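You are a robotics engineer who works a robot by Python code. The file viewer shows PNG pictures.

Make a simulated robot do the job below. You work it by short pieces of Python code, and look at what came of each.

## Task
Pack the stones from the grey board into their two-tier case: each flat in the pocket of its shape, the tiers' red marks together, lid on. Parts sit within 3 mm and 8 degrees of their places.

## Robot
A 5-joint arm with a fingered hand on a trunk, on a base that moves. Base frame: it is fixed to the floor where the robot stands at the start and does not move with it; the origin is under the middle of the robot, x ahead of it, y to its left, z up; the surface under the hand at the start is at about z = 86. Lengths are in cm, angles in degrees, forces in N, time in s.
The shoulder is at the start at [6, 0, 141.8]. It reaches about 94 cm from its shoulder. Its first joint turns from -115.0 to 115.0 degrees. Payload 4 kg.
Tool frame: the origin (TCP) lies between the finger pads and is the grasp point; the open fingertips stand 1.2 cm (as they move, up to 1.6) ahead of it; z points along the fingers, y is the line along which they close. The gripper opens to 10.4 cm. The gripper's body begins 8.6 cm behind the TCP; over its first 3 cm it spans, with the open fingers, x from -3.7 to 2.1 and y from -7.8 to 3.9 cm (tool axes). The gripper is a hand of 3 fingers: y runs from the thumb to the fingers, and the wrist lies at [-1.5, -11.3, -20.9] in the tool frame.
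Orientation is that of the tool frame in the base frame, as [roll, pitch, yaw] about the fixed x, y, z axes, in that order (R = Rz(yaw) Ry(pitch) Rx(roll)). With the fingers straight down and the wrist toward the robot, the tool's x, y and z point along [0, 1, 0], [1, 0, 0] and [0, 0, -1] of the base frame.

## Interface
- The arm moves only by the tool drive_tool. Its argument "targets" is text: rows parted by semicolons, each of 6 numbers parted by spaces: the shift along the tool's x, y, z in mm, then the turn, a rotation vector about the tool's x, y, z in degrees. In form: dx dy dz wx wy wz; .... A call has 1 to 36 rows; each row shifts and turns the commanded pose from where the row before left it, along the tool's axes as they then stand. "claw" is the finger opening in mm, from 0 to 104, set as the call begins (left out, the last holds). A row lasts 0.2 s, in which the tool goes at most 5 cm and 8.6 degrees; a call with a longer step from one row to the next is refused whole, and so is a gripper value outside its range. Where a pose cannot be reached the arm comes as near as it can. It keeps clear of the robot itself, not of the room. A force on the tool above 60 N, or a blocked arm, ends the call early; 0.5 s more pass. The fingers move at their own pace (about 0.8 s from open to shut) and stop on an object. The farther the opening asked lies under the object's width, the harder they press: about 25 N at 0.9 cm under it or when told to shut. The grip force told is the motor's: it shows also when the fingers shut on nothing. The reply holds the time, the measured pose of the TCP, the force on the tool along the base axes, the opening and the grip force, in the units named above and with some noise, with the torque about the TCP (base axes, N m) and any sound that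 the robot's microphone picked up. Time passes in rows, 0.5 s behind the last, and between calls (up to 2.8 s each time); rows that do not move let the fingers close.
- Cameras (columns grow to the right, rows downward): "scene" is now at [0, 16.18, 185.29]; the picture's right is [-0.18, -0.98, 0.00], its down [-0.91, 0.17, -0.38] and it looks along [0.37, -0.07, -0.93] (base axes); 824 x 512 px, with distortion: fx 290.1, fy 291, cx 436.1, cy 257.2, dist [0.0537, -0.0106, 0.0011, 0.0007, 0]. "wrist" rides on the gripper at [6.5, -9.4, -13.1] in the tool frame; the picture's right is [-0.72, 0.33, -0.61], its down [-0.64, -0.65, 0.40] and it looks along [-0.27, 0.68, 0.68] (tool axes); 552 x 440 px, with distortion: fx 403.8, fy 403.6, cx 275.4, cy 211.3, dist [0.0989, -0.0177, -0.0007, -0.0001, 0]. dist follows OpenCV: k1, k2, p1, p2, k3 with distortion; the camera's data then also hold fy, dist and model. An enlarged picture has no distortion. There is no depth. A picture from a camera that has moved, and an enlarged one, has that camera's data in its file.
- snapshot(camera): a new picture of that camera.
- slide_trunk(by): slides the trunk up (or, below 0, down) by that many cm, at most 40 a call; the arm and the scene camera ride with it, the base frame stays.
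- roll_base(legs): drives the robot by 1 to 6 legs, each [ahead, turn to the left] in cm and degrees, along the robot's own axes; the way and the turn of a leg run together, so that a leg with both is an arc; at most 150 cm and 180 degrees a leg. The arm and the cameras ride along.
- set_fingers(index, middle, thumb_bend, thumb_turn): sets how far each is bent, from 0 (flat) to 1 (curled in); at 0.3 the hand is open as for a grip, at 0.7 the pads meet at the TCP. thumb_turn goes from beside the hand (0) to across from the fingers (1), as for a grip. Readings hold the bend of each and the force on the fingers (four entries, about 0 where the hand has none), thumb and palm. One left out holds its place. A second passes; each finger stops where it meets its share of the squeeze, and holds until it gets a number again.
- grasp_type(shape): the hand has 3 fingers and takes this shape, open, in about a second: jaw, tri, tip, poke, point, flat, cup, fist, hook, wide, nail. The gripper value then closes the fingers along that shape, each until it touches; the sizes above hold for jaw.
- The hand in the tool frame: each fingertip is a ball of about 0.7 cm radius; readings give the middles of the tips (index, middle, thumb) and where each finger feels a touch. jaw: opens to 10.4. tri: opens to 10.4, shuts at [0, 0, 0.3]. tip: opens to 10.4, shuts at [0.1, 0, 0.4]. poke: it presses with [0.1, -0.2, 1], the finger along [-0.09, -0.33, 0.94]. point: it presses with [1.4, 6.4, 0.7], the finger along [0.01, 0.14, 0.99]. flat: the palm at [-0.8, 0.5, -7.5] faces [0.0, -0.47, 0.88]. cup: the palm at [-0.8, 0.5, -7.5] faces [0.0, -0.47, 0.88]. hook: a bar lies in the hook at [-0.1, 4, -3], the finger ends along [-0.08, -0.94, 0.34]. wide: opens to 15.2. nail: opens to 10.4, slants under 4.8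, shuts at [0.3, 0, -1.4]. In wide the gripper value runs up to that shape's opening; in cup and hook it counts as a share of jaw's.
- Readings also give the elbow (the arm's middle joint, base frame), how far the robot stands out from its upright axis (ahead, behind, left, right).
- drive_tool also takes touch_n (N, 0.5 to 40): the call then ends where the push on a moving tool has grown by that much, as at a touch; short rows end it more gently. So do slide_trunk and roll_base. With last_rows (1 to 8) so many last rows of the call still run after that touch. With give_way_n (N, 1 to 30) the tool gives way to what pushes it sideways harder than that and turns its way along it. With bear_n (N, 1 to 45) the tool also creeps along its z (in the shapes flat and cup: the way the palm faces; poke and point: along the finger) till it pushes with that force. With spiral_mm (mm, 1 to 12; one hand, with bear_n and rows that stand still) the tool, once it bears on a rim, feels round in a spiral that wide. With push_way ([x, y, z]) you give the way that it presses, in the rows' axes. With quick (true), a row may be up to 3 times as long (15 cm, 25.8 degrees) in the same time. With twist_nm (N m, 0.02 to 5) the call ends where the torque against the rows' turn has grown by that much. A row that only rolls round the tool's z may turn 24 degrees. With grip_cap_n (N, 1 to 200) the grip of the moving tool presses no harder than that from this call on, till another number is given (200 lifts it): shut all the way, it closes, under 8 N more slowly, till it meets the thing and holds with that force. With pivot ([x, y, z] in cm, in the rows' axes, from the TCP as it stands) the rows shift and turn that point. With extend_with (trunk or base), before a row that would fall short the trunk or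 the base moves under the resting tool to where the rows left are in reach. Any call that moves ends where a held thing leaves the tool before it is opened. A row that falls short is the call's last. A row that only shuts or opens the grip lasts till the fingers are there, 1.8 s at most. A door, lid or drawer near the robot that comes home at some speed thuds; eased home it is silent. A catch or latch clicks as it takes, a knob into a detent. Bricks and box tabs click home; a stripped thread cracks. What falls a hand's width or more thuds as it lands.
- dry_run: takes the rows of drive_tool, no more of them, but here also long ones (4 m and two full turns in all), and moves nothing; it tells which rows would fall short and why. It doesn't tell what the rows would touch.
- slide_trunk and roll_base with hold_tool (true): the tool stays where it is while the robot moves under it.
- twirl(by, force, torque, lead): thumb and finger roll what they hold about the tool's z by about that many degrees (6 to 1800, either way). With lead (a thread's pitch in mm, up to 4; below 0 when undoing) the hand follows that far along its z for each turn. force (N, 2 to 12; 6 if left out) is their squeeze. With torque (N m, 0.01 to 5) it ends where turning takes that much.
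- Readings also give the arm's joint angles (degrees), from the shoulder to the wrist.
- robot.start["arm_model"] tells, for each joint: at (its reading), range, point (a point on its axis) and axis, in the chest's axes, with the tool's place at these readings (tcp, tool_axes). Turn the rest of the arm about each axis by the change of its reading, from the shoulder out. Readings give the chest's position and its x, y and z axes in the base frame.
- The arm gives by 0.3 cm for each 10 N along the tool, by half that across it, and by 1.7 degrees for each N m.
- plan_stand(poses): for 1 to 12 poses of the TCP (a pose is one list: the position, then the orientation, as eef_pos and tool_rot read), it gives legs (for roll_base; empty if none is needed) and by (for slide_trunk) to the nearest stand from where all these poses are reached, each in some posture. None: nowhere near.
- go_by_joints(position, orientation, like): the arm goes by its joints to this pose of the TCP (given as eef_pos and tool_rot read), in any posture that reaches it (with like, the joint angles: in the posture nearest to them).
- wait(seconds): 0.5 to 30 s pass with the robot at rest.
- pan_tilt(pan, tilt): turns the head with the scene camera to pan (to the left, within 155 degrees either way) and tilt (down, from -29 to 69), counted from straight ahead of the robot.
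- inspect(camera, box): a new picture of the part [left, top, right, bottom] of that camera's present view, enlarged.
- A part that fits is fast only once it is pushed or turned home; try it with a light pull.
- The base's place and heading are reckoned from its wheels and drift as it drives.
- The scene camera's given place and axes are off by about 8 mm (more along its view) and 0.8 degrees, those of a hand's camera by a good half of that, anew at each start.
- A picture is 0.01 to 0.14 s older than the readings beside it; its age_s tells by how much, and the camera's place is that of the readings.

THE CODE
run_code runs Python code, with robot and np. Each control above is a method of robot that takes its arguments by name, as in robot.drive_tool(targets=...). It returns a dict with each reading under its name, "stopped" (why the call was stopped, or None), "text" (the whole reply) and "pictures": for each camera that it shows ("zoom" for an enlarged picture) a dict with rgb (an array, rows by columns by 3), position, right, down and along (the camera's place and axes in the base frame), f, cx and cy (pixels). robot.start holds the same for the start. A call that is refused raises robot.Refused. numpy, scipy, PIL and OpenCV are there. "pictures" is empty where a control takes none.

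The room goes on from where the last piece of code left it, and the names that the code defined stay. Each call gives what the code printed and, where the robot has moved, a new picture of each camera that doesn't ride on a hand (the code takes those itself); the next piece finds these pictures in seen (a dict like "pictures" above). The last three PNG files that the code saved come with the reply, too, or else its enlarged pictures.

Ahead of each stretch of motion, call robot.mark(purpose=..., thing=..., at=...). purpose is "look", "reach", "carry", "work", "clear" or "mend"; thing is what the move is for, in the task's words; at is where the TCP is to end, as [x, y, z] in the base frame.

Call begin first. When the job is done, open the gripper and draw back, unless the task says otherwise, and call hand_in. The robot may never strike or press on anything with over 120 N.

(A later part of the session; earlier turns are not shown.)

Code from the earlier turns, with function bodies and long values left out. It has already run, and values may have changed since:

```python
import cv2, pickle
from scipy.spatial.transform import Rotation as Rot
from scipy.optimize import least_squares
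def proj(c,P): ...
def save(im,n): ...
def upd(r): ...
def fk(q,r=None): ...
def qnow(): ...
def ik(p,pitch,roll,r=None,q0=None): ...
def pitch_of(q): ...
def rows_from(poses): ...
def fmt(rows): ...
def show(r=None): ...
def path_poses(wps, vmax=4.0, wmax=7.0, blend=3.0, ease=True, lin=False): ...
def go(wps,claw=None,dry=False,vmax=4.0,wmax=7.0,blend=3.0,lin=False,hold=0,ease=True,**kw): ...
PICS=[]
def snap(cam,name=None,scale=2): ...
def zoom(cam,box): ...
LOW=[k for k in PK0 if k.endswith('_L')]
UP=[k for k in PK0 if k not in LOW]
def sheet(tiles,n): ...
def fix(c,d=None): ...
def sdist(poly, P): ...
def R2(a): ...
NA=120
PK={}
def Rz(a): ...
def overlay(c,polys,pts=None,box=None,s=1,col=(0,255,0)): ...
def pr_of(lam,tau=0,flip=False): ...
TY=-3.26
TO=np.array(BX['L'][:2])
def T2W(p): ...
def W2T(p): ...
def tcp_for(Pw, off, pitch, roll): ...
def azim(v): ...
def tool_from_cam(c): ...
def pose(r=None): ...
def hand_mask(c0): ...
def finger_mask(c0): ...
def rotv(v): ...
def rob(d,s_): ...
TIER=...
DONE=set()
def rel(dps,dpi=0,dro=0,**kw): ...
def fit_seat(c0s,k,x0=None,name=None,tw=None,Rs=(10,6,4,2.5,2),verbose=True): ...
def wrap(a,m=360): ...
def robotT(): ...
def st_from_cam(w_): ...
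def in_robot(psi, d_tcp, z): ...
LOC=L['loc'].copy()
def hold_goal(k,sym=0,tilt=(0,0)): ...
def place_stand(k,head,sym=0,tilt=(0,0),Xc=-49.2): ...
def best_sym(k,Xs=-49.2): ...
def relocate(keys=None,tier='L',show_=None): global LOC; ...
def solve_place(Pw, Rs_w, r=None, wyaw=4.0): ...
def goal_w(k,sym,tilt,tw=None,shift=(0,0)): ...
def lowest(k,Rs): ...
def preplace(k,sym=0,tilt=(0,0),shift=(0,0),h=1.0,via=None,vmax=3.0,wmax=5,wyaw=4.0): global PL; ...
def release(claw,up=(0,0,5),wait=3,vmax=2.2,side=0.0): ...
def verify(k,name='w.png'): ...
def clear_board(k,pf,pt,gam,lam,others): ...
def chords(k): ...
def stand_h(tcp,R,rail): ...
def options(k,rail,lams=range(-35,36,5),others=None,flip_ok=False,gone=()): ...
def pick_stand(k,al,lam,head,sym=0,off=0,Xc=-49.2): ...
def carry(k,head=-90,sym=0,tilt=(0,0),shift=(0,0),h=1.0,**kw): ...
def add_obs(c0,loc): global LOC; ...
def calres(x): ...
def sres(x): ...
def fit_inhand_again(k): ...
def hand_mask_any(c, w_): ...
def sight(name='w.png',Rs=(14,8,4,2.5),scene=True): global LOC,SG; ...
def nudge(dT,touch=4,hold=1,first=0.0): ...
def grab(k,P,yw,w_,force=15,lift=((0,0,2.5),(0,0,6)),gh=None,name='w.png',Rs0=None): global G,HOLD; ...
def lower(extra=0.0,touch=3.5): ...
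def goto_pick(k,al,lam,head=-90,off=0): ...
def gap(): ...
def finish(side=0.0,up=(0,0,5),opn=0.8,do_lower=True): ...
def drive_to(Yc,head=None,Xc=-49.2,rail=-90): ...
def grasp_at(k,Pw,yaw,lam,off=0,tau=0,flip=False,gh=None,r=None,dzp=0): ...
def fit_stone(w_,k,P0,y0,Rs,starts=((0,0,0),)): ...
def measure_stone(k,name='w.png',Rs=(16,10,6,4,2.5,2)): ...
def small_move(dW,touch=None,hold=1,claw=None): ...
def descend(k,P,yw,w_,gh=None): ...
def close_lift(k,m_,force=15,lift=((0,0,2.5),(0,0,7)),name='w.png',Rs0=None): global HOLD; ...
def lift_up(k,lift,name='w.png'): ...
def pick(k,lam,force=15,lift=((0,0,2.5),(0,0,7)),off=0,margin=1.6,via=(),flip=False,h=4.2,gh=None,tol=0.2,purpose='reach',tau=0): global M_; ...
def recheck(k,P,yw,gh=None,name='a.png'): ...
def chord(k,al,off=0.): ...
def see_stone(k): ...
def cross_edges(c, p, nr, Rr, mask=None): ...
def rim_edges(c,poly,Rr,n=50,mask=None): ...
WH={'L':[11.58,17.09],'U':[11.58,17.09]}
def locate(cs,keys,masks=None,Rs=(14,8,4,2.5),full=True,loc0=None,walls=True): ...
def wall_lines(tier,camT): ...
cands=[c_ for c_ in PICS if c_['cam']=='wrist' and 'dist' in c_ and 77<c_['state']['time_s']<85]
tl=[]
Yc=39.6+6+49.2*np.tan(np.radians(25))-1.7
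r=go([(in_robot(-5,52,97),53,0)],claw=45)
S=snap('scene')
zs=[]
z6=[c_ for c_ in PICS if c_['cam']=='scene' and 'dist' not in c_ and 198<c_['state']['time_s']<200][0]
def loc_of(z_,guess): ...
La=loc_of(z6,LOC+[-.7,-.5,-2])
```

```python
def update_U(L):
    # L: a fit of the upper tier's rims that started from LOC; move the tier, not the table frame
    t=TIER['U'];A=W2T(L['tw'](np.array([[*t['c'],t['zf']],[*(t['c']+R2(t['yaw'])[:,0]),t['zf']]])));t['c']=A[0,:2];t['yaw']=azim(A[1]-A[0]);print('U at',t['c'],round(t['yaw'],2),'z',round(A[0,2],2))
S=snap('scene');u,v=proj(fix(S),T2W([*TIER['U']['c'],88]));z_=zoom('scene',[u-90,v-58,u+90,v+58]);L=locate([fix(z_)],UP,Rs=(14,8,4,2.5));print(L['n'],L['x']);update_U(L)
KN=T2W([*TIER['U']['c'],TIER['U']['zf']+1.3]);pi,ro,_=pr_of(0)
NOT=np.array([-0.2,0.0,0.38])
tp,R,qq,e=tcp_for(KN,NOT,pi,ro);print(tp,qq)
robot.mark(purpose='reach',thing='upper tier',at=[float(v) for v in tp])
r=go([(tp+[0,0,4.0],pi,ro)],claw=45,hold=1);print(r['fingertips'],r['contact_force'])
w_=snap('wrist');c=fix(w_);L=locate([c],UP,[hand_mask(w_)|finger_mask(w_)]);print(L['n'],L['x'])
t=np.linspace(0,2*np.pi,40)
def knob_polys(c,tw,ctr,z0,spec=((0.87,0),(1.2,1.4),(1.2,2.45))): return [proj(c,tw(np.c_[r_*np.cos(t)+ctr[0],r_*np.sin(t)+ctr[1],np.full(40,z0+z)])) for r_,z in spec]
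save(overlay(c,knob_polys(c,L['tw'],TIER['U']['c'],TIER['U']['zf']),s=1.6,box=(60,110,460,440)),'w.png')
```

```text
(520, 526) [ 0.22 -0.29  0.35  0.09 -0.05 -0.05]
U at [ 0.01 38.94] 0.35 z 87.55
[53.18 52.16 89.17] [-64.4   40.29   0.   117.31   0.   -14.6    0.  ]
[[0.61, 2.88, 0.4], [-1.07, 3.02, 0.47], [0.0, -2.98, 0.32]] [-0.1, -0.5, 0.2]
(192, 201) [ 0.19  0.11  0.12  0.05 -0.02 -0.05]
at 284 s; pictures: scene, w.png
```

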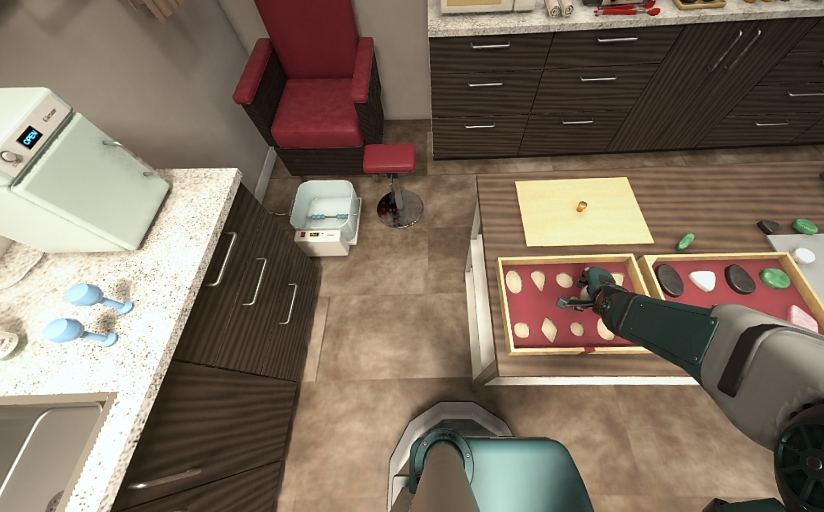

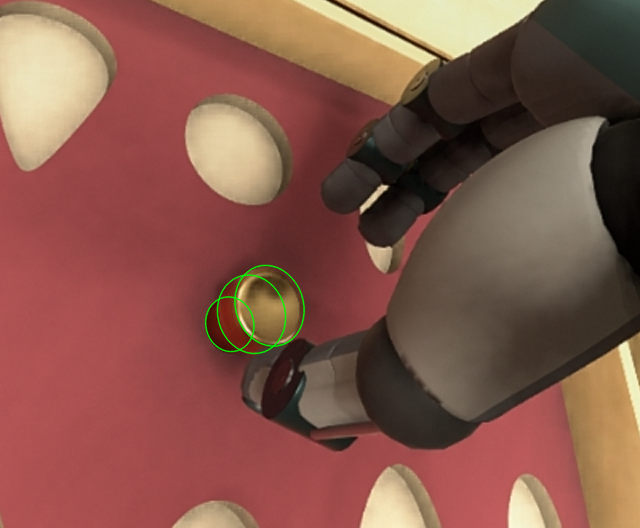

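```python
def move_cam(w_,Pw,tpt,pi,ro,first=None,vmax=1.2,touch=4):
    r_=st_from_cam(w_);p=np.array(Pw,float)
    for _ in range(3): qq,e=ik(p,pi,ro,r_);R=fk(qq,r_)[1];p=np.array(Pw)-R@tpt
    d=p-tool_from_cam(w_)[0];p0,_=pose();q=qnow();wps=([(p0+[d[0],d[1],d[2]+first],pi,ro)] if first else [])+[(p0+d,pi,ro)]
    ps,qs,e=path_poses(wps,vmax,7,1,True,True);ps[0]=(p0,fk(q)[1])
    r=upd(robot.drive_tool(targets=fmt(rows_from(ps)+[np.zeros(6)]),touch_n=touch));print('stop:',r['stopped'],'F',r['contact_force']);return r
NOT=np.array([-0.15,0.0,0.38])
KN=L['tw'](np.array([[*TIER['U']['c'],TIER['U']['zf']+1.33]]))[0]
r=move_cam(w_,KN,NOT,pi,ro,first=2.0)
def tier_in_tool(w_,loc0=None,Rs=(10,6,4,2.5)):
    c=fix(w_);L=locate([c],UP,[hand_mask(w_)|finger_mask(w_)],loc0=loc0,Rs=Rs);p,R=tool_from_cam(w_);t_=TIER['U']
    A=L['tw'](np.array([[*t_['c'],t_['zf']],[*(t_['c']+R2(t_['yaw'])[:,0]),t_['zf']],[*(t_['c']+R2(t_['yaw'])[:,1]),t_['zf']]]));ex,ey=A[1]-A[0],A[2]-A[0]
    return R.T@(A[0]-p),R.T@np.stack([ex,ey,np.cross(ex,ey)],1),L
w1=snap('wrist');ph,Rh,L=tier_in_tool(w1);print('foam centre in tool',ph,L['n'])
if not r['stopped'] and abs(ph[0]+0.15)<0.2 and abs(ph[1])<0.35:
    r=upd(robot.drive_tool(targets='0 0 0 0 0 0; 0 0 0 0 0 0',claw=0,grip_cap_n=25));print(r['gripper_width'],r['finger forces'],r.get('touch'),r['contact_force'],r['fingertips'])
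    w1=snap('wrist');ph,Rh,L=tier_in_tool(w1);print('foam centre in tool',ph,L['n'],L['x']);UH=dict(p=ph,R=Rh)
    robot.mark(purpose='carry',thing='upper tier',at=[float(v) for v in T2W([0,0,92.8])])
    r=rel([[0,0,1.5]],vmax=0.6);print(r['stopped'],r['gripper_width'],r['finger forces'],r['contact_force'],r['moment'])
    w2_=snap('wrist','w.png')
```

```text
stop: None F [0.1, 0.6, 0.4]
foam centre in tool [-0.2  -0.13  1.73] (172, 179)
1.16 [11.4, 6.1, 0.0, 0.1, 14.5, 0.1] [[0.42, 0.86, -0.04], [-0.76, 0.62, 0.5], [0.06, -1.32, -0.16]] [-1.1, 0.4, -0.8] [[0.58, 1.06, 0.33], [-1.12, 0.84, 0.45], [0.0, -1.52, 0.25]]
foam centre in tool [-0.18 -0.    1.49] (172, 183) [-0.29 -0.06 -0.58  0.18  0.22 -0.17]
None 1.05 [22.3, 13.0, 0.1, 0.0, 26.1, 0.1] [0.2, 0.2, -5.7] [-0.01, 0.02, -0.02]
at 291 s; pictures: scene, w.png
```

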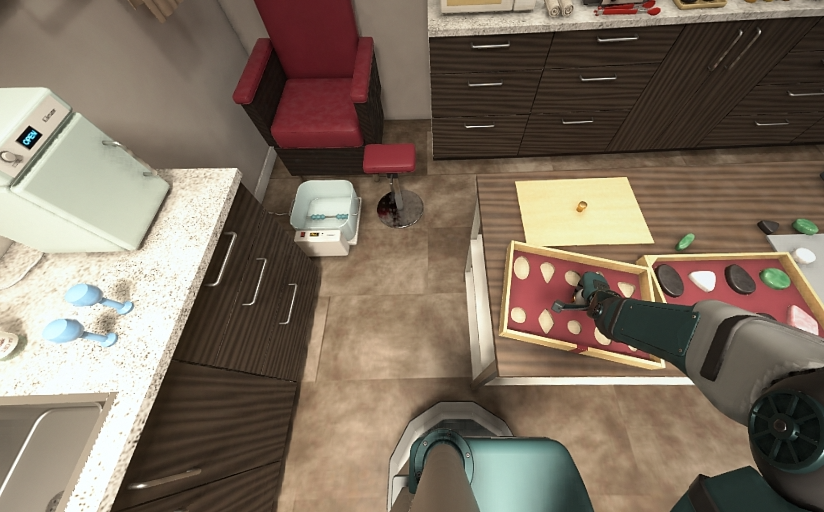

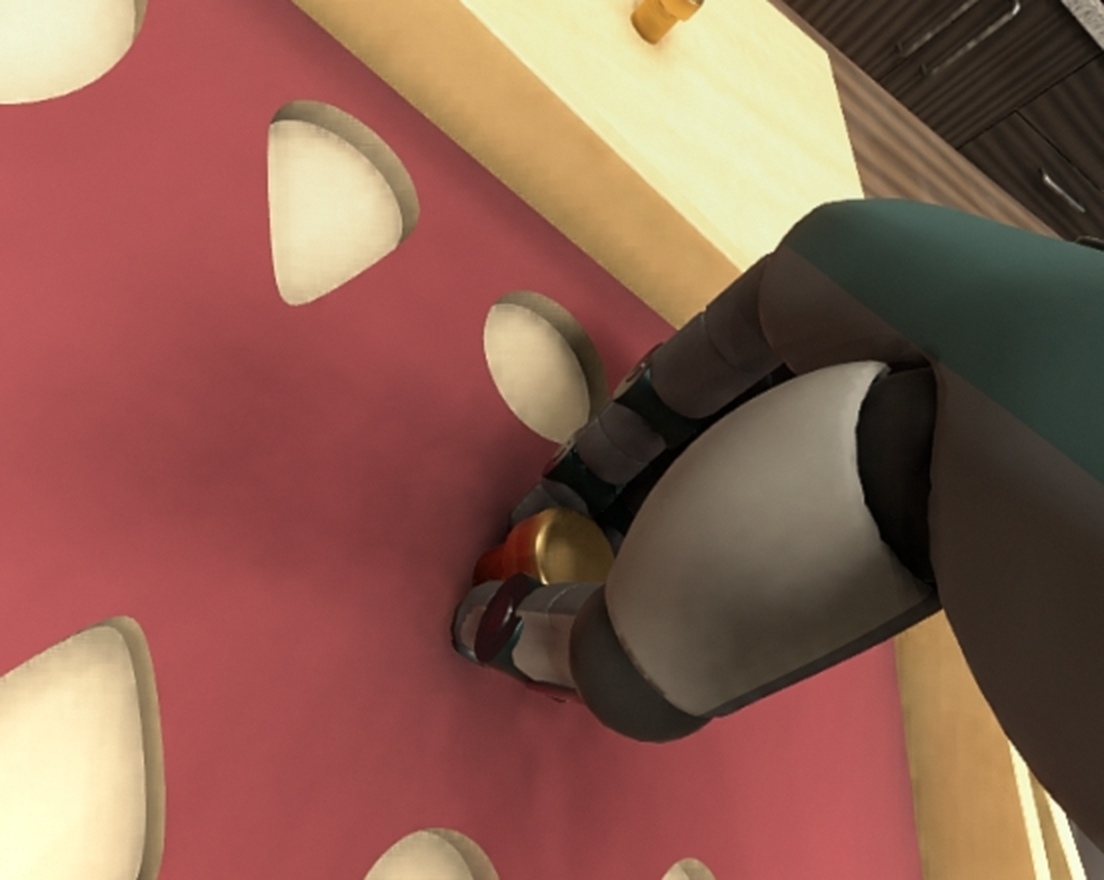

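```python
def U_local(k): return np.c_[PK[k]['poly'][::2]+PK[k]['c'],np.zeros(NA//2)]
def fit_U(cs,masks,p0,R0_,Rs=(30,20,12,7,4,2.5),sg=(3,3,3,15,15,15)):
    # free 6-dof fit of the upper tier (origin: centre of its lining) to pocket rims
    x=np.zeros(6);ps=lambda x:(p0+x[:3],rotv(x[3:])@R0_)
    def vis(c,Pw): d_=Pw-c['position'];z=d_@c['along'];return ((z>3)&(np.abs(d_@c['right'])<1.6*z)&(np.abs(d_@c['down'])<1.6*z)).all()
    for Rr in Rs:
        ob=[];p,R=ps(x)
        for c,m in zip(cs,masks):
            for k_ in UP:
                Pw=U_local(k_)@R.T+p
                if not vis(c,Pw): continue
                e=rim_edges(c,proj(c,Pw),Rr,mask=m)
                if len(e)>4: ob.append((c,k_,e))
        if not ob: return None
        def f(x): p,R=ps(x);return np.concatenate([sdist(proj(c,U_local(k_)@R.T+p),e)-0.1 for c,k_,e in ob])
        x=least_squares(lambda x:np.r_[rob(f(x),Rr/4)/1.5,x/np.array(sg)],x,x_scale=[1,1,1,5,5,5]).x
    d=f(x);p,R=ps(x);return dict(p=p,R=R,n=(int((np.abs(d)<1).sum()),len(d)),ob=ob)
def U_report(F):
    RT=Rz(-LOC[2])@F['R'];pT=W2T(F['p']);print('U centre',pT,'roll(x) pitch(y) yaw',Rot.from_matrix(RT).as_euler('xyz',degrees=True),F['n'])
    C=np.array([[sx*11.4,sy*16.9,-1.66] for sx in(1,-1) for sy in(1,-1)])@RT.T+pT;print('plug corners fl,fr,nl,nr',C.tolist().__repr__()[:0],np.round(C,2).tolist());return pT,RT
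st=w2_['state'];print(st['fingertips'],st.get('touch'),st['contact_force'])
S=snap('scene');u,v=proj(fix(S),T2W([0,39,88]));z_=fix(zoom('scene',[u-110,v-68,u+110,v+68]))
best=None
for yw in (-8,-12):
    for rx in (0,-7,7):
        for ry in (0,-7,7):
            F=fit_U([z_],[None],T2W([0,39,89]),Rz(LOC[2]+yw)@rotv([rx,ry,0]),Rs=(25,14,7,4,2.5))
            if F and (best is None or F['n'][0]>best['n'][0]): best=F
        if best['n'][0]>250: break
    if best['n'][0]>250: break
U_report(best)
F=fit_U([z_,fix(w2_)],[None,hand_mask(w2_)|finger_mask(w2_)],best['p'],best['R'],Rs=(16,10,6,4,2.5));U_report(F)
save(overlay(z_,[proj(z_,U_local(k_)@F['R'].T+F['p']) for k_ in UP]),'a.png')
```

```text
[[0.05, 1.07, 0.29], [-1.14, 0.7, 0.33], [0.08, -1.52, 0.22]] [[0.15, 0.97, 0.14], [-0.84, 0.54, 0.51], [0.15, -1.28, -0.05]] [0.2, 0.2, -5.7]
U centre [ 0.01 38.71 89.12] roll(x) pitch(y) yaw [  4.51  -0.25 -12.36] (382, 384)
plug corners fl,fr,nl,nr  [[14.78, 52.86, 88.84], [7.58, 19.94, 86.19], [-7.49, 57.74, 88.74], [-14.69, 24.82, 86.09]]
U centre [-0.02 38.76 89.22] roll(x) pitch(y) yaw [  4.63  -0.19 -12.32] (409, 483)
plug corners fl,fr,nl,nr  [[14.74, 52.92, 88.97], [7.57, 20.0, 86.23], [-7.53, 57.78, 88.89], [-14.71, 24.87, 86.16]]
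at 291 s; pictures: a.png
```

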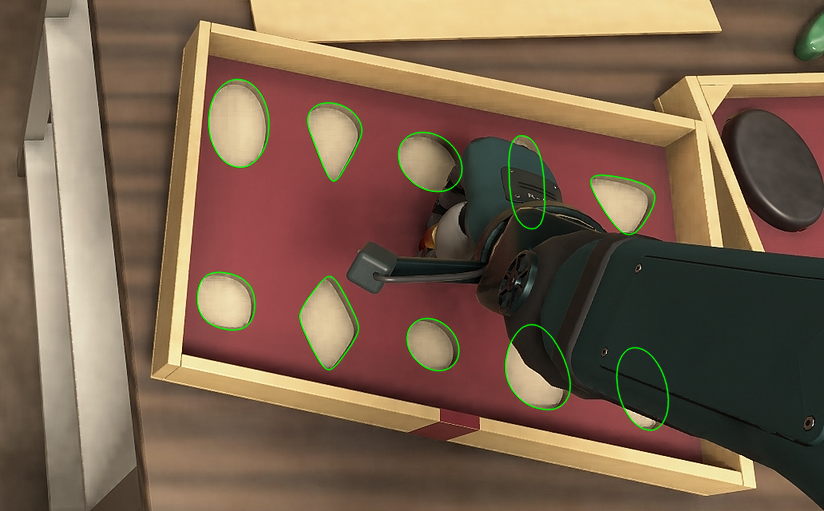

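```python
def see_U(guess,Rs=(16,10,6,4,2.5),name=None):
    w_=snap('wrist');S=snap('scene');u,v=proj(fix(S),guess[0]);z_=fix(zoom('scene',[max(0,u-105),max(0,v-66),min(823,u+105),min(511,v+66)]))
    Fs=fit_U([z_],[None],guess[0],guess[1],Rs=(25,)+Rs);Fw=fit_U([fix(w_)],[hand_mask(w_)|finger_mask(w_)],Fs['p'],Fs['R'],Rs=Rs)
    print('head: ',end='');pT,RT=U_report(Fs)
    p,R=tool_from_cam(w_)
    if Fw: print('wrist:',W2T(Fw['p']),Rot.from_matrix(Rz(-LOC[2])@Fw['R']).as_euler('xyz',degrees=True),Fw['n'],'in tool',R.T@(Fw['p']-p),np.degrees(Rot.from_matrix(R.T@Fw['R']@UH['R'].T).as_rotvec()))
    if name: save(overlay(z_,[proj(z_,U_local(k_)@Fs['R'].T+Fs['p']) for k_ in UP]),name)
    return dict(Fs=Fs,Fw=Fw,p=p,R=R,w=w_,z=z_,pT=pT,RT=RT)
p,R=tool_from_cam(w2_);UH=dict(p=R.T@(best['p']-p),R=R.T@best['R'])
HOLD=dict(k='U',p=UH['p'],R=UH['R'],pi=pi,ro=ro)
s_=solve_place(best['p']+[0,0.5,4.6],Rz(LOC[2]),wyaw=0);print(s_['pi'],s_['ro'],s_['er'],s_['q'])
p0,_=pose();r=go([(p0+[0,0.3,2.5],pi,ro),(s_['tp'],s_['pi'],s_['ro'])],vmax=1.0,wmax=1.5,blend=1.5,hold=1,lin=True);print(r['stopped'],r['gripper_width'],r['finger forces'],r['contact_force'],r['moment'],r['fingertips'])
p,R=pose();O=see_U((p+R@UH['p'],R@UH['R']),name='a.png')
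```

```text
52.21603256325939 -7.317963881758583 [-0.   -0.   -5.34] [-65.36  31.13   0.   119.62   0.    -8.53  -7.32]
None 0.52 [19.8, 23.5, 0.0, 0.1, 27.2, 0.0] [0.9, 0.4, -5.8] [0.05, 0.02, 0.01] [[0.6, 0.38, 0.24], [-1.4, 1.16, 0.65], [-0.01, -1.08, 0.27]]
head: U centre [ 0.19 38.75 93.66] roll(x) pitch(y) yaw [ 5.92 -1.14 -3.59] (347, 350)
plug corners fl,fr,nl,nr  [[12.63, 54.99, 93.98], [10.59, 21.43, 90.49], [-10.12, 56.41, 93.53], [-12.16, 22.86, 90.04]]
wrist: [ 0.28 38.89 93.74] [ 5.99 -1.11 -3.38] (126, 127) in tool [-0.64  0.27  1.55] [ 0.5   6.26 -1.79]
at 293 s; pictures: scene, a.png
```

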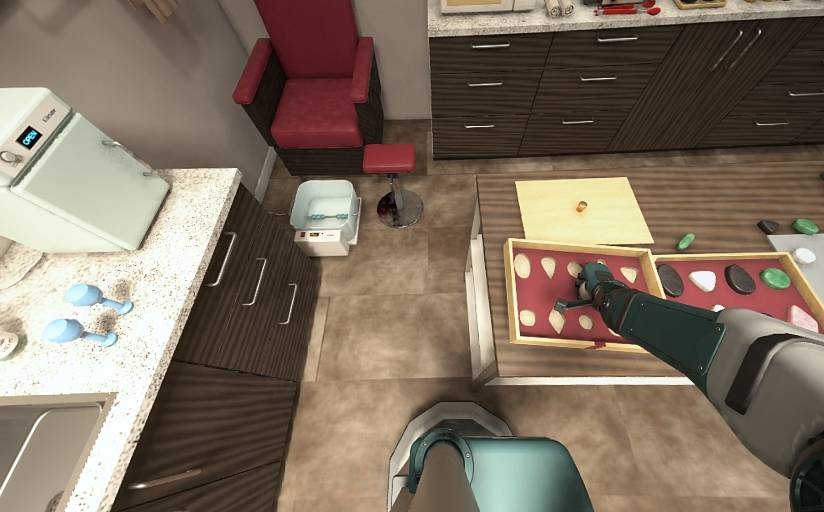

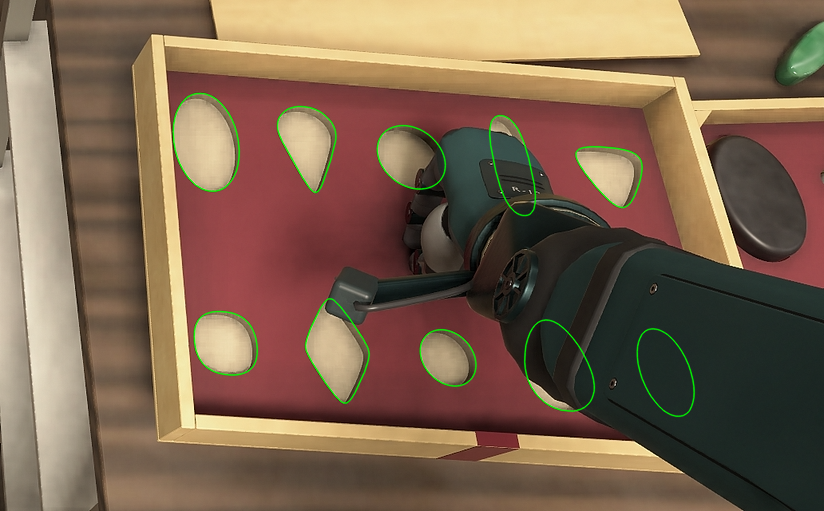

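```python
def set_UH(O):
    F=O['Fw'] if O['Fw'] and O['Fw']['n'][0]>60 else O['Fs'];Rm=Rot.from_matrix([F['R'],O['Fs']['R']]).mean().as_matrix()
    UH.update(p=O['R'].T@(F['p']-O['p']),R=O['R'].T@Rm);q=qnow();HOLD.update(p=UH['p'],R=UH['R'],pi=pitch_of(q),ro=q[6])
set_UH(O)
s_=solve_place(O['Fs']['p']+[0,0,0.8],Rz(LOC[2]),wyaw=0);print(s_['pi'],s_['ro'],s_['er'],s_['q'])
r=go([(s_['tp'],s_['pi'],s_['ro'])],vmax=1.0,wmax=1.5,hold=2,lin=True);print(r['stopped'],r['gripper_width'],r['finger forces'],r['contact_force'],r['moment'],r['fingertips'],r.get('touch'))
p,R=pose();O=see_U((p+R@UH['p'],R@UH['R']));save(cv2.resize(O['w']['rgb'][180:400,180:400],None,fx=2.5,fy=2.5,interpolation=cv2.INTER_CUBIC),'w.png')
```

```text
50.49268447689084 -16.945062254954188 [-0.   -0.    4.57] [-66.06  29.98   0.   120.86   0.   -10.35 -16.95]
None 0.69 [12.0, 22.3, 0.0, 0.0, 32.8, 0.1] [-0.1, 0.0, -6.2] [0.06, -0.02, 0.0] [[0.45, 0.32, 0.2], [-1.2, 1.19, 0.56], [-0.01, -1.08, 0.27]] [[0.34, 0.42, 0.24], [-1.12, 0.82, 0.41], [-0.08, -1.14, 0.21]]
head: U centre [ 0.12 38.67 94.42] roll(x) pitch(y) yaw [ 1.11 -1.18  0.04] (344, 346)
plug corners fl,fr,nl,nr  [[11.53, 55.61, 93.32], [11.57, 21.82, 92.67], [-11.26, 55.59, 92.85], [-11.23, 21.8, 92.2]]
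wrist: [ 0.24 38.82 94.6 ] [ 1.37 -1.29  0.46] (120, 122) in tool [-0.7   0.14  1.57] [-0.2   1.49  4.32]
at 296 s; pictures: scene, w.png
```

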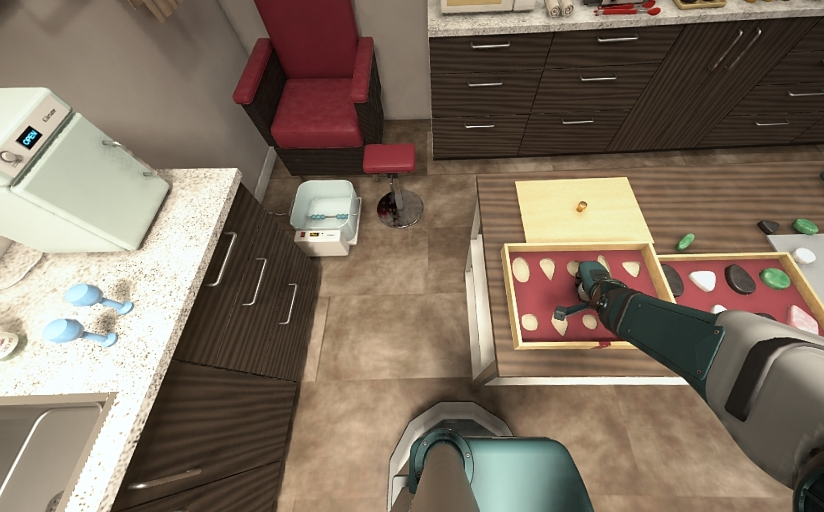

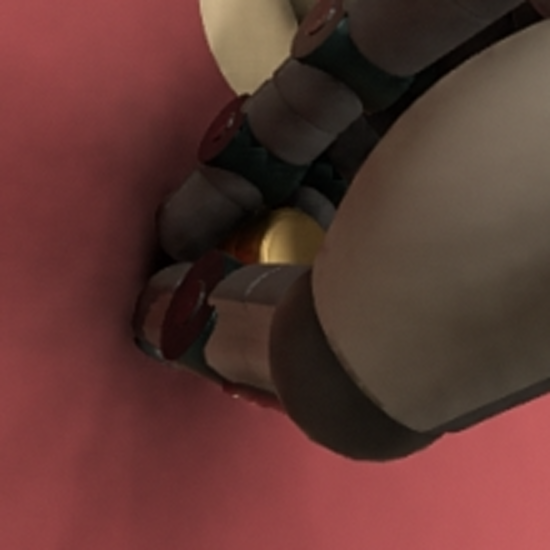

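```python
set_UH(O)
r=upd(robot.drive_tool(targets='; '.join(['0 0 0 0 0 0']*5),grip_cap_n=16));print(r['stopped'],r['gripper_width'],r['grip_force'],r['finger forces'],r['contact_force'],r['fingertips'],r.get('touch'))
p,R=pose();O=see_U((p+R@UH['p'],R@UH['R']))
```

```text
None 0.73 16.7 [2.5, 15.9, 0.1, 0.1, 21.0, 0.0] [-0.1, -0.7, -6.2] [[0.58, 0.28, 0.17], [-1.09, 1.09, 0.43], [-0.13, -1.23, 0.16]] [[0.43, 0.25, 0.34], [-1.16, 0.91, 0.44], [-0.2, -1.13, 0.14]]
head: U centre [ 0.03 38.65 94.37] roll(x) pitch(y) yaw [ 2.03 -1.27  0.09] (341, 344)
plug corners fl,fr,nl,nr  [[11.43, 55.62, 93.56], [11.51, 21.84, 92.37], [-11.37, 55.58, 93.06], [-11.28, 21.8, 91.86]]
wrist: [ 0.13 38.76 94.55] [ 2.26 -1.38  0.26] (117, 118) in tool [-0.76  0.05  1.63] [ 0.06  1.02 -0.03]
at 297 s; pictures: scene, 473_zoom.png
```

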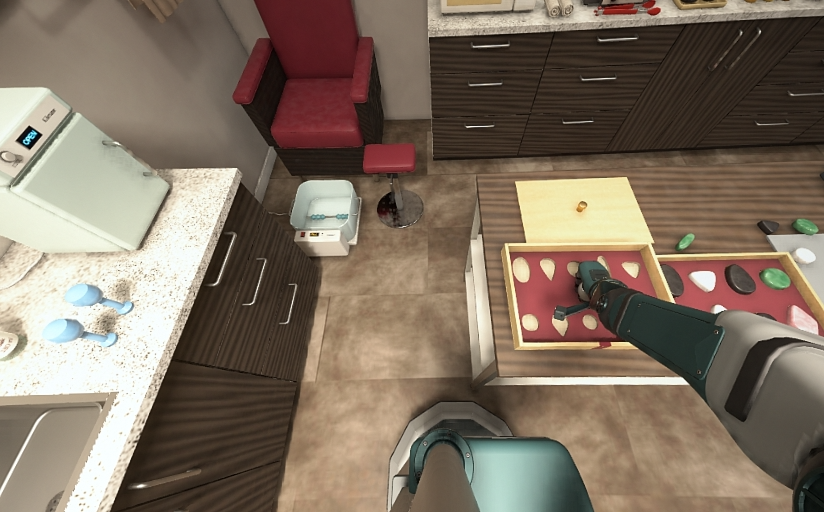

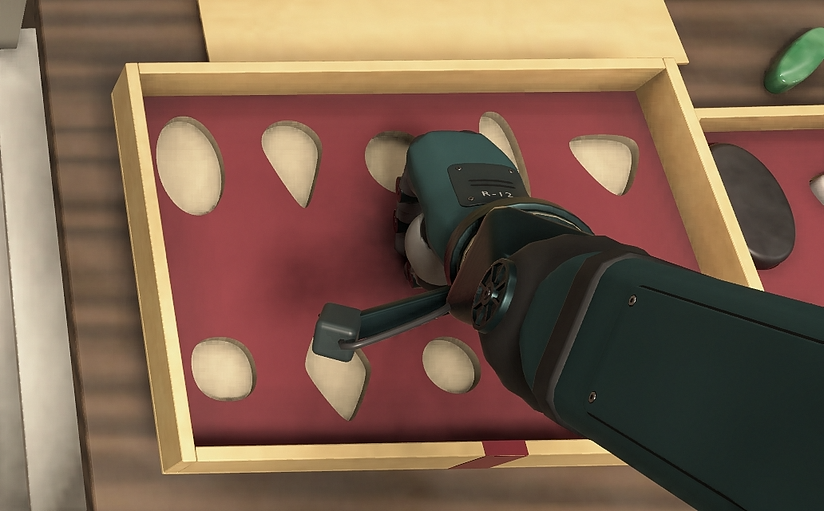

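```python
import inspect as _i
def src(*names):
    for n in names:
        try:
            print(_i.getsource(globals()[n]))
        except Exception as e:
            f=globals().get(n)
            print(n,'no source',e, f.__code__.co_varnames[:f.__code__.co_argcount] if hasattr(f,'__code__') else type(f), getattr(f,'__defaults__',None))
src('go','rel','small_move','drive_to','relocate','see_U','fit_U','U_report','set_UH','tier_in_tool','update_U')
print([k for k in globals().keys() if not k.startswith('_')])
```

```text
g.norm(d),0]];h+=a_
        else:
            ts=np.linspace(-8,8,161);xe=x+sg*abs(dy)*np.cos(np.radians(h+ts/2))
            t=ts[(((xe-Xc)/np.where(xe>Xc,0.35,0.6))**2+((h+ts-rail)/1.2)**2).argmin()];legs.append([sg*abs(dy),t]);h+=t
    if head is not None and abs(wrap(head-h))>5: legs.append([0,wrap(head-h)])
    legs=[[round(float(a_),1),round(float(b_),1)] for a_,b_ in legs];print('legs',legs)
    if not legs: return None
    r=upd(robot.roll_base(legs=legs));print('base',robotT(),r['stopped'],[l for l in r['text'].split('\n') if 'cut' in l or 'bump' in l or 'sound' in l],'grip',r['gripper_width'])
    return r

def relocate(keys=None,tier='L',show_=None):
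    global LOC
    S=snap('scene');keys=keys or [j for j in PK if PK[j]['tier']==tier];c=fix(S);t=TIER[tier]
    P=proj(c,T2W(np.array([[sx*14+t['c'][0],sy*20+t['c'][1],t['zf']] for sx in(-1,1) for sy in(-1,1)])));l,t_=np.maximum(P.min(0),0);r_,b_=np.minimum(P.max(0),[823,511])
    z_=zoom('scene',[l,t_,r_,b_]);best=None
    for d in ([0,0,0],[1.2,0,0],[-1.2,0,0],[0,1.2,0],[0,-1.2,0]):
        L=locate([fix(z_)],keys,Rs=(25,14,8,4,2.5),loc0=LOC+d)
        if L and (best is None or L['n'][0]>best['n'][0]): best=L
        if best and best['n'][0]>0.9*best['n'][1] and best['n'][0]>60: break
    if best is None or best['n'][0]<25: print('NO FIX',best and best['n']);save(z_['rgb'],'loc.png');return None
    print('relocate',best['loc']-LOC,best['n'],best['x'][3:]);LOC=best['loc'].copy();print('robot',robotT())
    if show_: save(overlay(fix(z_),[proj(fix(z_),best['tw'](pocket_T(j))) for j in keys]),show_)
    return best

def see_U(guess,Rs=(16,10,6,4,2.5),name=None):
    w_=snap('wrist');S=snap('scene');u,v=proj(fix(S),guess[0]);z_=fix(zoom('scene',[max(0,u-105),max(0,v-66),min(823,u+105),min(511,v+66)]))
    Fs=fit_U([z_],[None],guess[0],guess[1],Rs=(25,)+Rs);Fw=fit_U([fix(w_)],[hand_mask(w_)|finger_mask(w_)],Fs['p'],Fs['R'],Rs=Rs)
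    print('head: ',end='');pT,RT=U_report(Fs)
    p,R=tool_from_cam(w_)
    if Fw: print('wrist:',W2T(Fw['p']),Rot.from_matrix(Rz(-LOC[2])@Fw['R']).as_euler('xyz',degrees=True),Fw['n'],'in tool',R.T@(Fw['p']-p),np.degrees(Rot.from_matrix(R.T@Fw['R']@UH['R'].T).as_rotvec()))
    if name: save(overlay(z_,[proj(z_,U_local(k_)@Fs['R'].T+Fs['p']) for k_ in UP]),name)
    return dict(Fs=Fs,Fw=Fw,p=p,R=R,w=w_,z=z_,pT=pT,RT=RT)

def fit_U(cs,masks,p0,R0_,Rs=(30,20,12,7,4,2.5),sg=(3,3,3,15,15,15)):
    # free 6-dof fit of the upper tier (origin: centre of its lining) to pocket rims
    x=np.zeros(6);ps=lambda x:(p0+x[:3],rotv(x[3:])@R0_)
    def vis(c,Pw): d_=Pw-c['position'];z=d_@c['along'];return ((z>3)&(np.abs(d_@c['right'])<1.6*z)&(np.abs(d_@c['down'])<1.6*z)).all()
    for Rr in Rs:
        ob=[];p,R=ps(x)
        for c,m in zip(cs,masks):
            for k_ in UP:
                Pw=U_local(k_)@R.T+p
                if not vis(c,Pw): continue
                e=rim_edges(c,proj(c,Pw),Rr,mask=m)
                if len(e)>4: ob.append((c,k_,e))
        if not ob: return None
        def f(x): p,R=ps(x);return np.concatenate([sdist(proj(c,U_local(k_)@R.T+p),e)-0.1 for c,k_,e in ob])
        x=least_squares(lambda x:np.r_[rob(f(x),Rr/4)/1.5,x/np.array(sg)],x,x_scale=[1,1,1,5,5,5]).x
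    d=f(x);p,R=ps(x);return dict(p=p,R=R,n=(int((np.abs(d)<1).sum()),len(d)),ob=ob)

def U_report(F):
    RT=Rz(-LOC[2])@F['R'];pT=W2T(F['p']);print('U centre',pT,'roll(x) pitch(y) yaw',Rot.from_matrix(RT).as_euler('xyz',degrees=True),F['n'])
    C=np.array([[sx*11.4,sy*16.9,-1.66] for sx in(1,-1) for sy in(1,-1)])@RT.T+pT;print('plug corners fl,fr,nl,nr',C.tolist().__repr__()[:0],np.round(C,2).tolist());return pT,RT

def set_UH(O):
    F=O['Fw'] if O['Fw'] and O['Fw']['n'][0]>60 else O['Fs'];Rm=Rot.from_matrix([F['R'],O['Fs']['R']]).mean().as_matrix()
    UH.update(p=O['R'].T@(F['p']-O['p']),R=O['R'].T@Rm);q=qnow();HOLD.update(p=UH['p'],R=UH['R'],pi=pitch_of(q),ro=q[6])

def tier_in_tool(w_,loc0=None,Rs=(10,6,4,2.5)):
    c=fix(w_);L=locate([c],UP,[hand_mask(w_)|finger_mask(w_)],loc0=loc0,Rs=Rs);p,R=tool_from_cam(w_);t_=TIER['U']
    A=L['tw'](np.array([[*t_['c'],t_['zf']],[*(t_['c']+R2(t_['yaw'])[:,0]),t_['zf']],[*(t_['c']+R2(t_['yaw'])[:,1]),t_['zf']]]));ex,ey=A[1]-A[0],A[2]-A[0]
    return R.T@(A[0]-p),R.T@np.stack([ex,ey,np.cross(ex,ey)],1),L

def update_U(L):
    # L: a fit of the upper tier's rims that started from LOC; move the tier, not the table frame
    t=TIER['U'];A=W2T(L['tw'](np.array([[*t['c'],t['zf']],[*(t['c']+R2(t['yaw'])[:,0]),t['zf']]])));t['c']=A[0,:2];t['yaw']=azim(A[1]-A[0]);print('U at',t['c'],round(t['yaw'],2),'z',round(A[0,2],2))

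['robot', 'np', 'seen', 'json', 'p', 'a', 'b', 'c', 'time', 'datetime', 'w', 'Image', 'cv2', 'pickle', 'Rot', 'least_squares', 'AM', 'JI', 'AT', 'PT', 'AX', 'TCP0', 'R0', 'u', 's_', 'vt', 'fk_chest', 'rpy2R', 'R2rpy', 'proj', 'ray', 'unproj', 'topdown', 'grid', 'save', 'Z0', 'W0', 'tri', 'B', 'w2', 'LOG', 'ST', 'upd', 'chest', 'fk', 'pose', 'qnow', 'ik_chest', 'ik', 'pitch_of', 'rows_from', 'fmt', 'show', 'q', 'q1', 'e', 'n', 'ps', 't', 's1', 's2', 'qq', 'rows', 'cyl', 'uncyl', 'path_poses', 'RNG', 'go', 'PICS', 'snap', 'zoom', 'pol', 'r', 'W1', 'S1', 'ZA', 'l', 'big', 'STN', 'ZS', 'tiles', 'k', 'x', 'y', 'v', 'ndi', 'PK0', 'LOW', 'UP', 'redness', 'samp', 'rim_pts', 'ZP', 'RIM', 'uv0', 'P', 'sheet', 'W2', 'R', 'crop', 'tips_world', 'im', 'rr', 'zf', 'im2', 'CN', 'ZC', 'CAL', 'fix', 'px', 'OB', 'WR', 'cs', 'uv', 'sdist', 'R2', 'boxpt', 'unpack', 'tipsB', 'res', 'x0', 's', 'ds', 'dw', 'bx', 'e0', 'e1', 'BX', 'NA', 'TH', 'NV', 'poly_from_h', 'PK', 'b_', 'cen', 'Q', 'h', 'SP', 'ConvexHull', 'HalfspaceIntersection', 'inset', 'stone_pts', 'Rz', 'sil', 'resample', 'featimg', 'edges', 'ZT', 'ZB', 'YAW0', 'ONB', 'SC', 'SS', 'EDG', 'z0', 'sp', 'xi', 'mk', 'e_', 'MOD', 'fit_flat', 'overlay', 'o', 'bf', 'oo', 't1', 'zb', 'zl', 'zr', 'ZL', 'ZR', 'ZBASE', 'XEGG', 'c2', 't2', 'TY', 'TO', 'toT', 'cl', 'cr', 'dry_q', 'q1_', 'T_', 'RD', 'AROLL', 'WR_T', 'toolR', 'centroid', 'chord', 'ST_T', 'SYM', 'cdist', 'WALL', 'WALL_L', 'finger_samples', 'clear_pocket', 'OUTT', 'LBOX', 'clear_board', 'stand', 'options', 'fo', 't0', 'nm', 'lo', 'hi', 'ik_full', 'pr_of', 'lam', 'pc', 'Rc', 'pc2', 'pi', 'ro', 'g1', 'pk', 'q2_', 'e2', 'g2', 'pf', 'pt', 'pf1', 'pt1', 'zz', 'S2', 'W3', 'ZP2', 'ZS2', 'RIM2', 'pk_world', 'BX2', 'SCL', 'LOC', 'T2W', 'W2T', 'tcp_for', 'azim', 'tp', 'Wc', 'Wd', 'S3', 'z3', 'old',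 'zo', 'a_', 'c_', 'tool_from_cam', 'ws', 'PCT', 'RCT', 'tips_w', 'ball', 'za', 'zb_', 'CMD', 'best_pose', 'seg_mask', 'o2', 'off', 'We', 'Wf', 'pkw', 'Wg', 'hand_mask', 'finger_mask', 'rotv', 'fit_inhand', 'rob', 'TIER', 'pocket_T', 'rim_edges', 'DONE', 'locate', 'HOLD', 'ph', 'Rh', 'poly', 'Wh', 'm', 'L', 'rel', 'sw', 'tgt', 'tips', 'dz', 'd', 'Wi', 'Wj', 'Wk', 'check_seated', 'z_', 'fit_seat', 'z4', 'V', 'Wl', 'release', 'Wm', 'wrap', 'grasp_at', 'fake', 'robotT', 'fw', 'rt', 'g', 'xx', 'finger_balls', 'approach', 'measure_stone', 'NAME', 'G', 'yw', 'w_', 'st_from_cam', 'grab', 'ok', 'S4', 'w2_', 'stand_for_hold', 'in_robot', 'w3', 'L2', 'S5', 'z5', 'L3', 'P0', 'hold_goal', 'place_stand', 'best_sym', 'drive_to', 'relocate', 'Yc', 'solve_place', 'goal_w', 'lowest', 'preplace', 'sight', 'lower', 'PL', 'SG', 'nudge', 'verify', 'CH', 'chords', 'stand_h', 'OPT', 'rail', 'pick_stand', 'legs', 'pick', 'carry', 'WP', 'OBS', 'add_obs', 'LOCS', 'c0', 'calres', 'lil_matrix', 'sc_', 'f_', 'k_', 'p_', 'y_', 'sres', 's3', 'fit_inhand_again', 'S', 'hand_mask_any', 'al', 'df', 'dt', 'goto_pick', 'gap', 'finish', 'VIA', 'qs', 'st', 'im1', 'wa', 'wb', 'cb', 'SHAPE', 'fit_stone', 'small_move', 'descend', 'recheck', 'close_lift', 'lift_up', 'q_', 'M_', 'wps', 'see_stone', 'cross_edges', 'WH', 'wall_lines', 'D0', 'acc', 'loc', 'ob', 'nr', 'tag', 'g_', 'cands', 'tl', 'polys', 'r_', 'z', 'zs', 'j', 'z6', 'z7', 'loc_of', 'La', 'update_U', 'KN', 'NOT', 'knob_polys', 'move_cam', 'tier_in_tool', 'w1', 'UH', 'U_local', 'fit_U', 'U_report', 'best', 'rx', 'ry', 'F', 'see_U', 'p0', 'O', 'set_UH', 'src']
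at 297 s; pictures: none, as the robot has not moved
```

```python
show()
S=snap('scene','s.png')
print(O.keys())
O=see_U((O['Fs']['p'],O['Fs']['R']),name='u.png')
save(O['w']['rgb'],'w.png')
print(robotT())
```

```text
stopped None | time_s 296.6 | eef_pos [53.33, 52.8, 95.9] | tool_rot [178.7, 10.6, 81.0] | contact_force [-0.1, -0.7, -6.2] | moment [0.05, -0.01, -0.02] | gripper_width 0.73 | grip_force 16.7 | bend [0.72, 0.65, 0.65, 1.0] | finger forces [2.5, 15.9, 0.1, 0.1, 21.0, 0.0] | fingertips [[0.58, 0.28, 0.17], [-1.09, 1.09, 0.43], [-0.13, -1.23, 0.16]] | joint angles [-66.3, 30.0, 0.0, 120.6, 0.0, -10.0, -16.7] | robot x, y, heading [4.16, 77.96, -88.3] | chest position [3.96, 78.31, 118.09] | stands out [29.5, 28.6, 53.6, 32.6] | 
dict_keys(['Fs', 'Fw', 'p', 'R', 'w', 'z', 'pT', 'RT'])
head: U centre [ 0.04 38.65 94.37] roll(x) pitch(y) yaw [ 2.03 -1.28  0.09] (341, 343)
plug corners fl,fr,nl,nr  [[11.43, 55.61, 93.56], [11.51, 21.83, 92.37], [-11.36, 55.58, 93.05], [-11.28, 21.8, 91.86]]
wrist: [ 0.14 38.76 94.55] [ 2.26 -1.4   0.26] (116, 118) in tool [-0.76  0.05  1.63] [ 0.05  1.03 -0.04]
[-47.99  67.29 -90.65]
at 297 s; pictures: s.png, u.png, w.png
```

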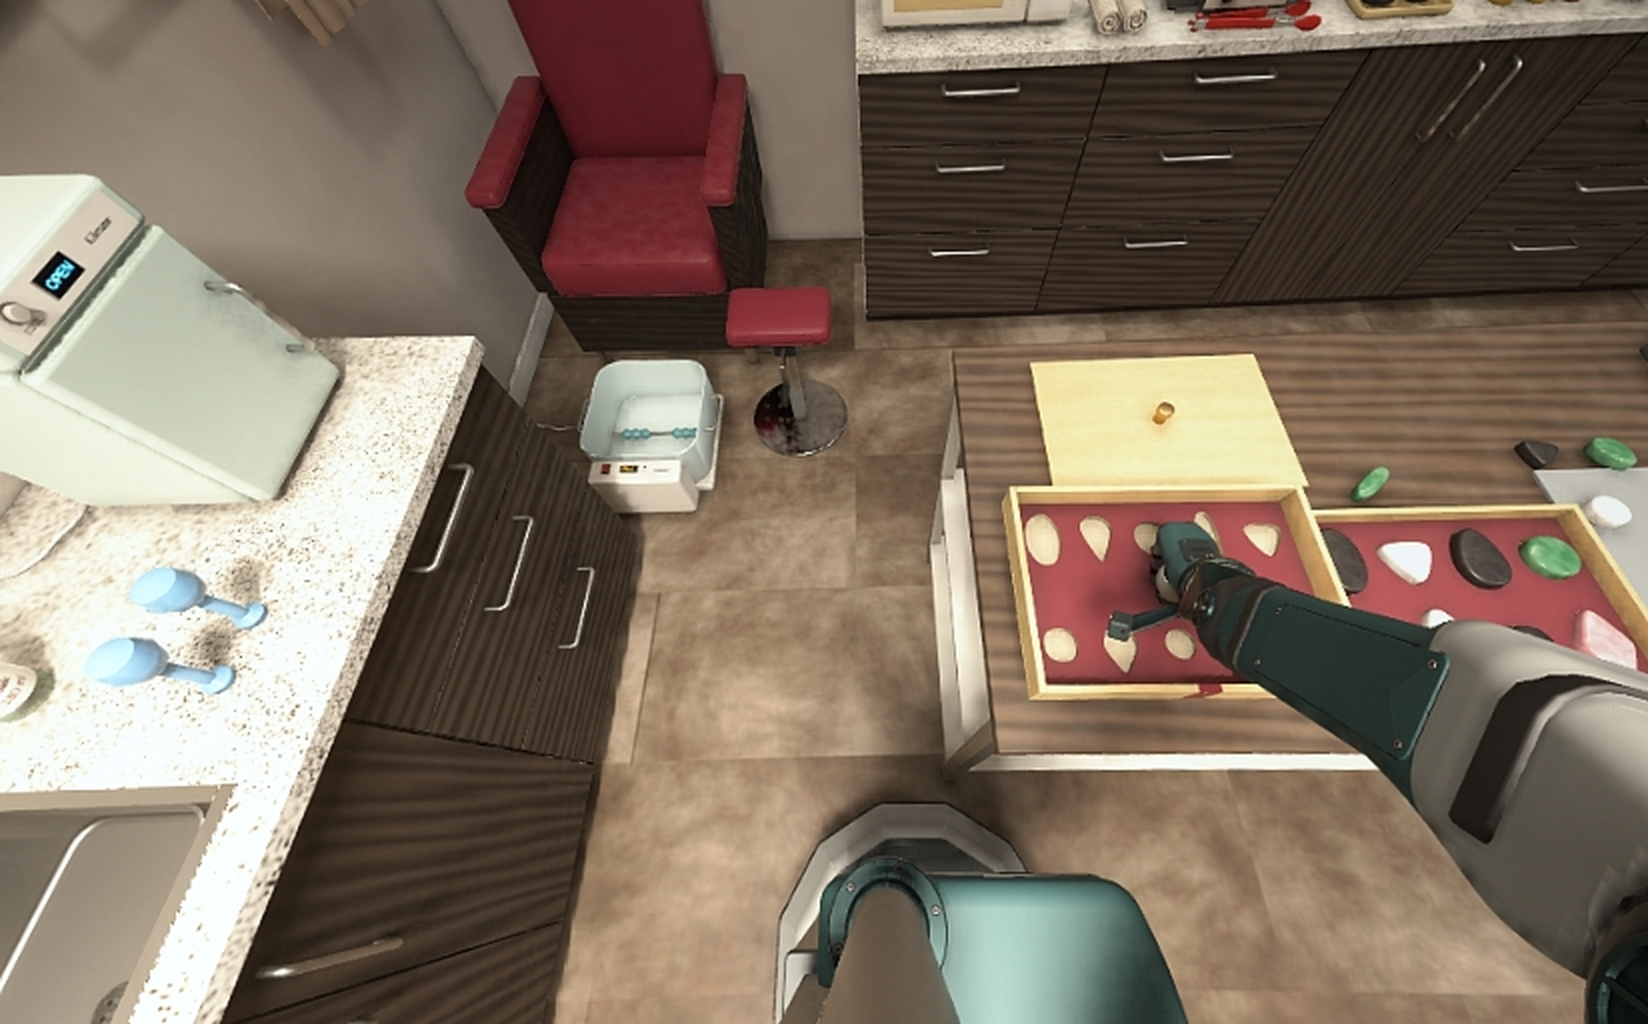

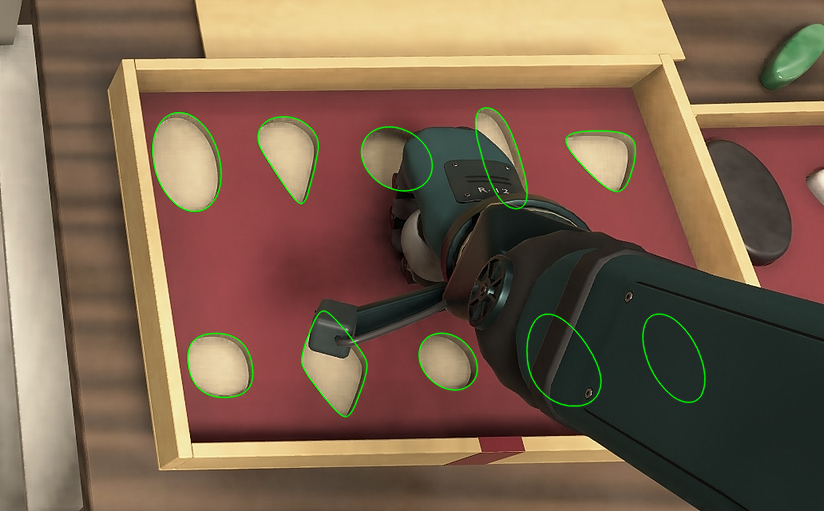

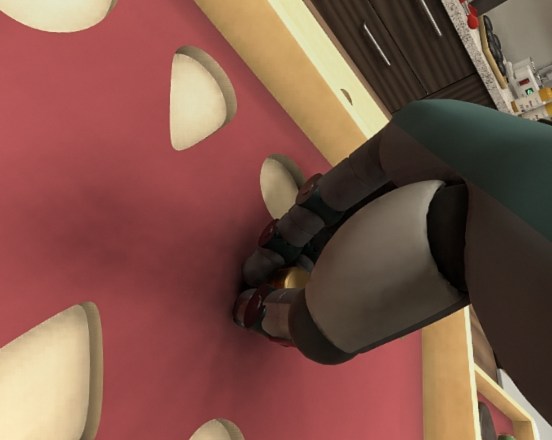

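```python
set_UH(O)
def inhand(O):
    F=O['Fw'];return O['R'].T@(F['p']-O['p']),O['R'].T@F['R']
h0=inhand(O)
r=upd(robot.wait(seconds=1.0));show()
O=see_U((O['Fs']['p'],O['Fs']['R']))
h1=inhand(O);print('change',h1[0]-h0[0],np.degrees(Rot.from_matrix(h1[1]@h0[1].T).as_rotvec()),r.get('touch'))
z_=zoom('wrist',[200,200,380,360]);save(z_['rgb'],'z.png')
```

```text
stopped None | time_s 297.6 | eef_pos [53.34, 52.8, 95.9] | tool_rot [178.7, 10.5, 81.0] | contact_force [-0.1, 0.7, -5.5] | moment [0.08, -0.05, 0.0] | gripper_width 0.73 | grip_force 15.9 | bend [0.72, 0.65, 0.65, 1.0] | finger forces [2.7, 14.0, 0.1, 0.0, 18.0, 0.0] | fingertips [[0.53, 0.28, 0.24], [-0.72, 1.13, 0.49], [-0.13, -1.23, 0.16]] | joint angles [-66.3, 30.0, 0.0, 120.6, 0.0, -10.0, -16.7] | robot x, y, heading [4.16, 77.96, -88.3] | chest position [3.96, 78.31, 118.09] | stands out [29.3, 28.6, 53.6, 32.6] | 
head: U centre [-0.02 38.61 94.29] roll(x) pitch(y) yaw [ 4.41 -0.78  1.41] (326, 330)
plug corners fl,fr,nl,nr  [[10.96, 55.87, 94.09], [11.83, 22.18, 91.49], [-11.83, 55.31, 93.78], [-10.96, 21.62, 91.18]]
wrist: [ 0.1  38.77 94.48] [ 4.58 -0.82  1.61] (116, 119) in tool [-0.76  0.    1.7 ] [ 0.74  2.29 -1.6 ]
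change [ 0.   -0.05  0.07] [ 0.79  2.16 -1.52] [[0.7, 0.35, 0.71], [-0.78, 0.92, 0.4], [-0.15, -1.22, 0.19]]
at 298 s; pictures: scene, z.png
```

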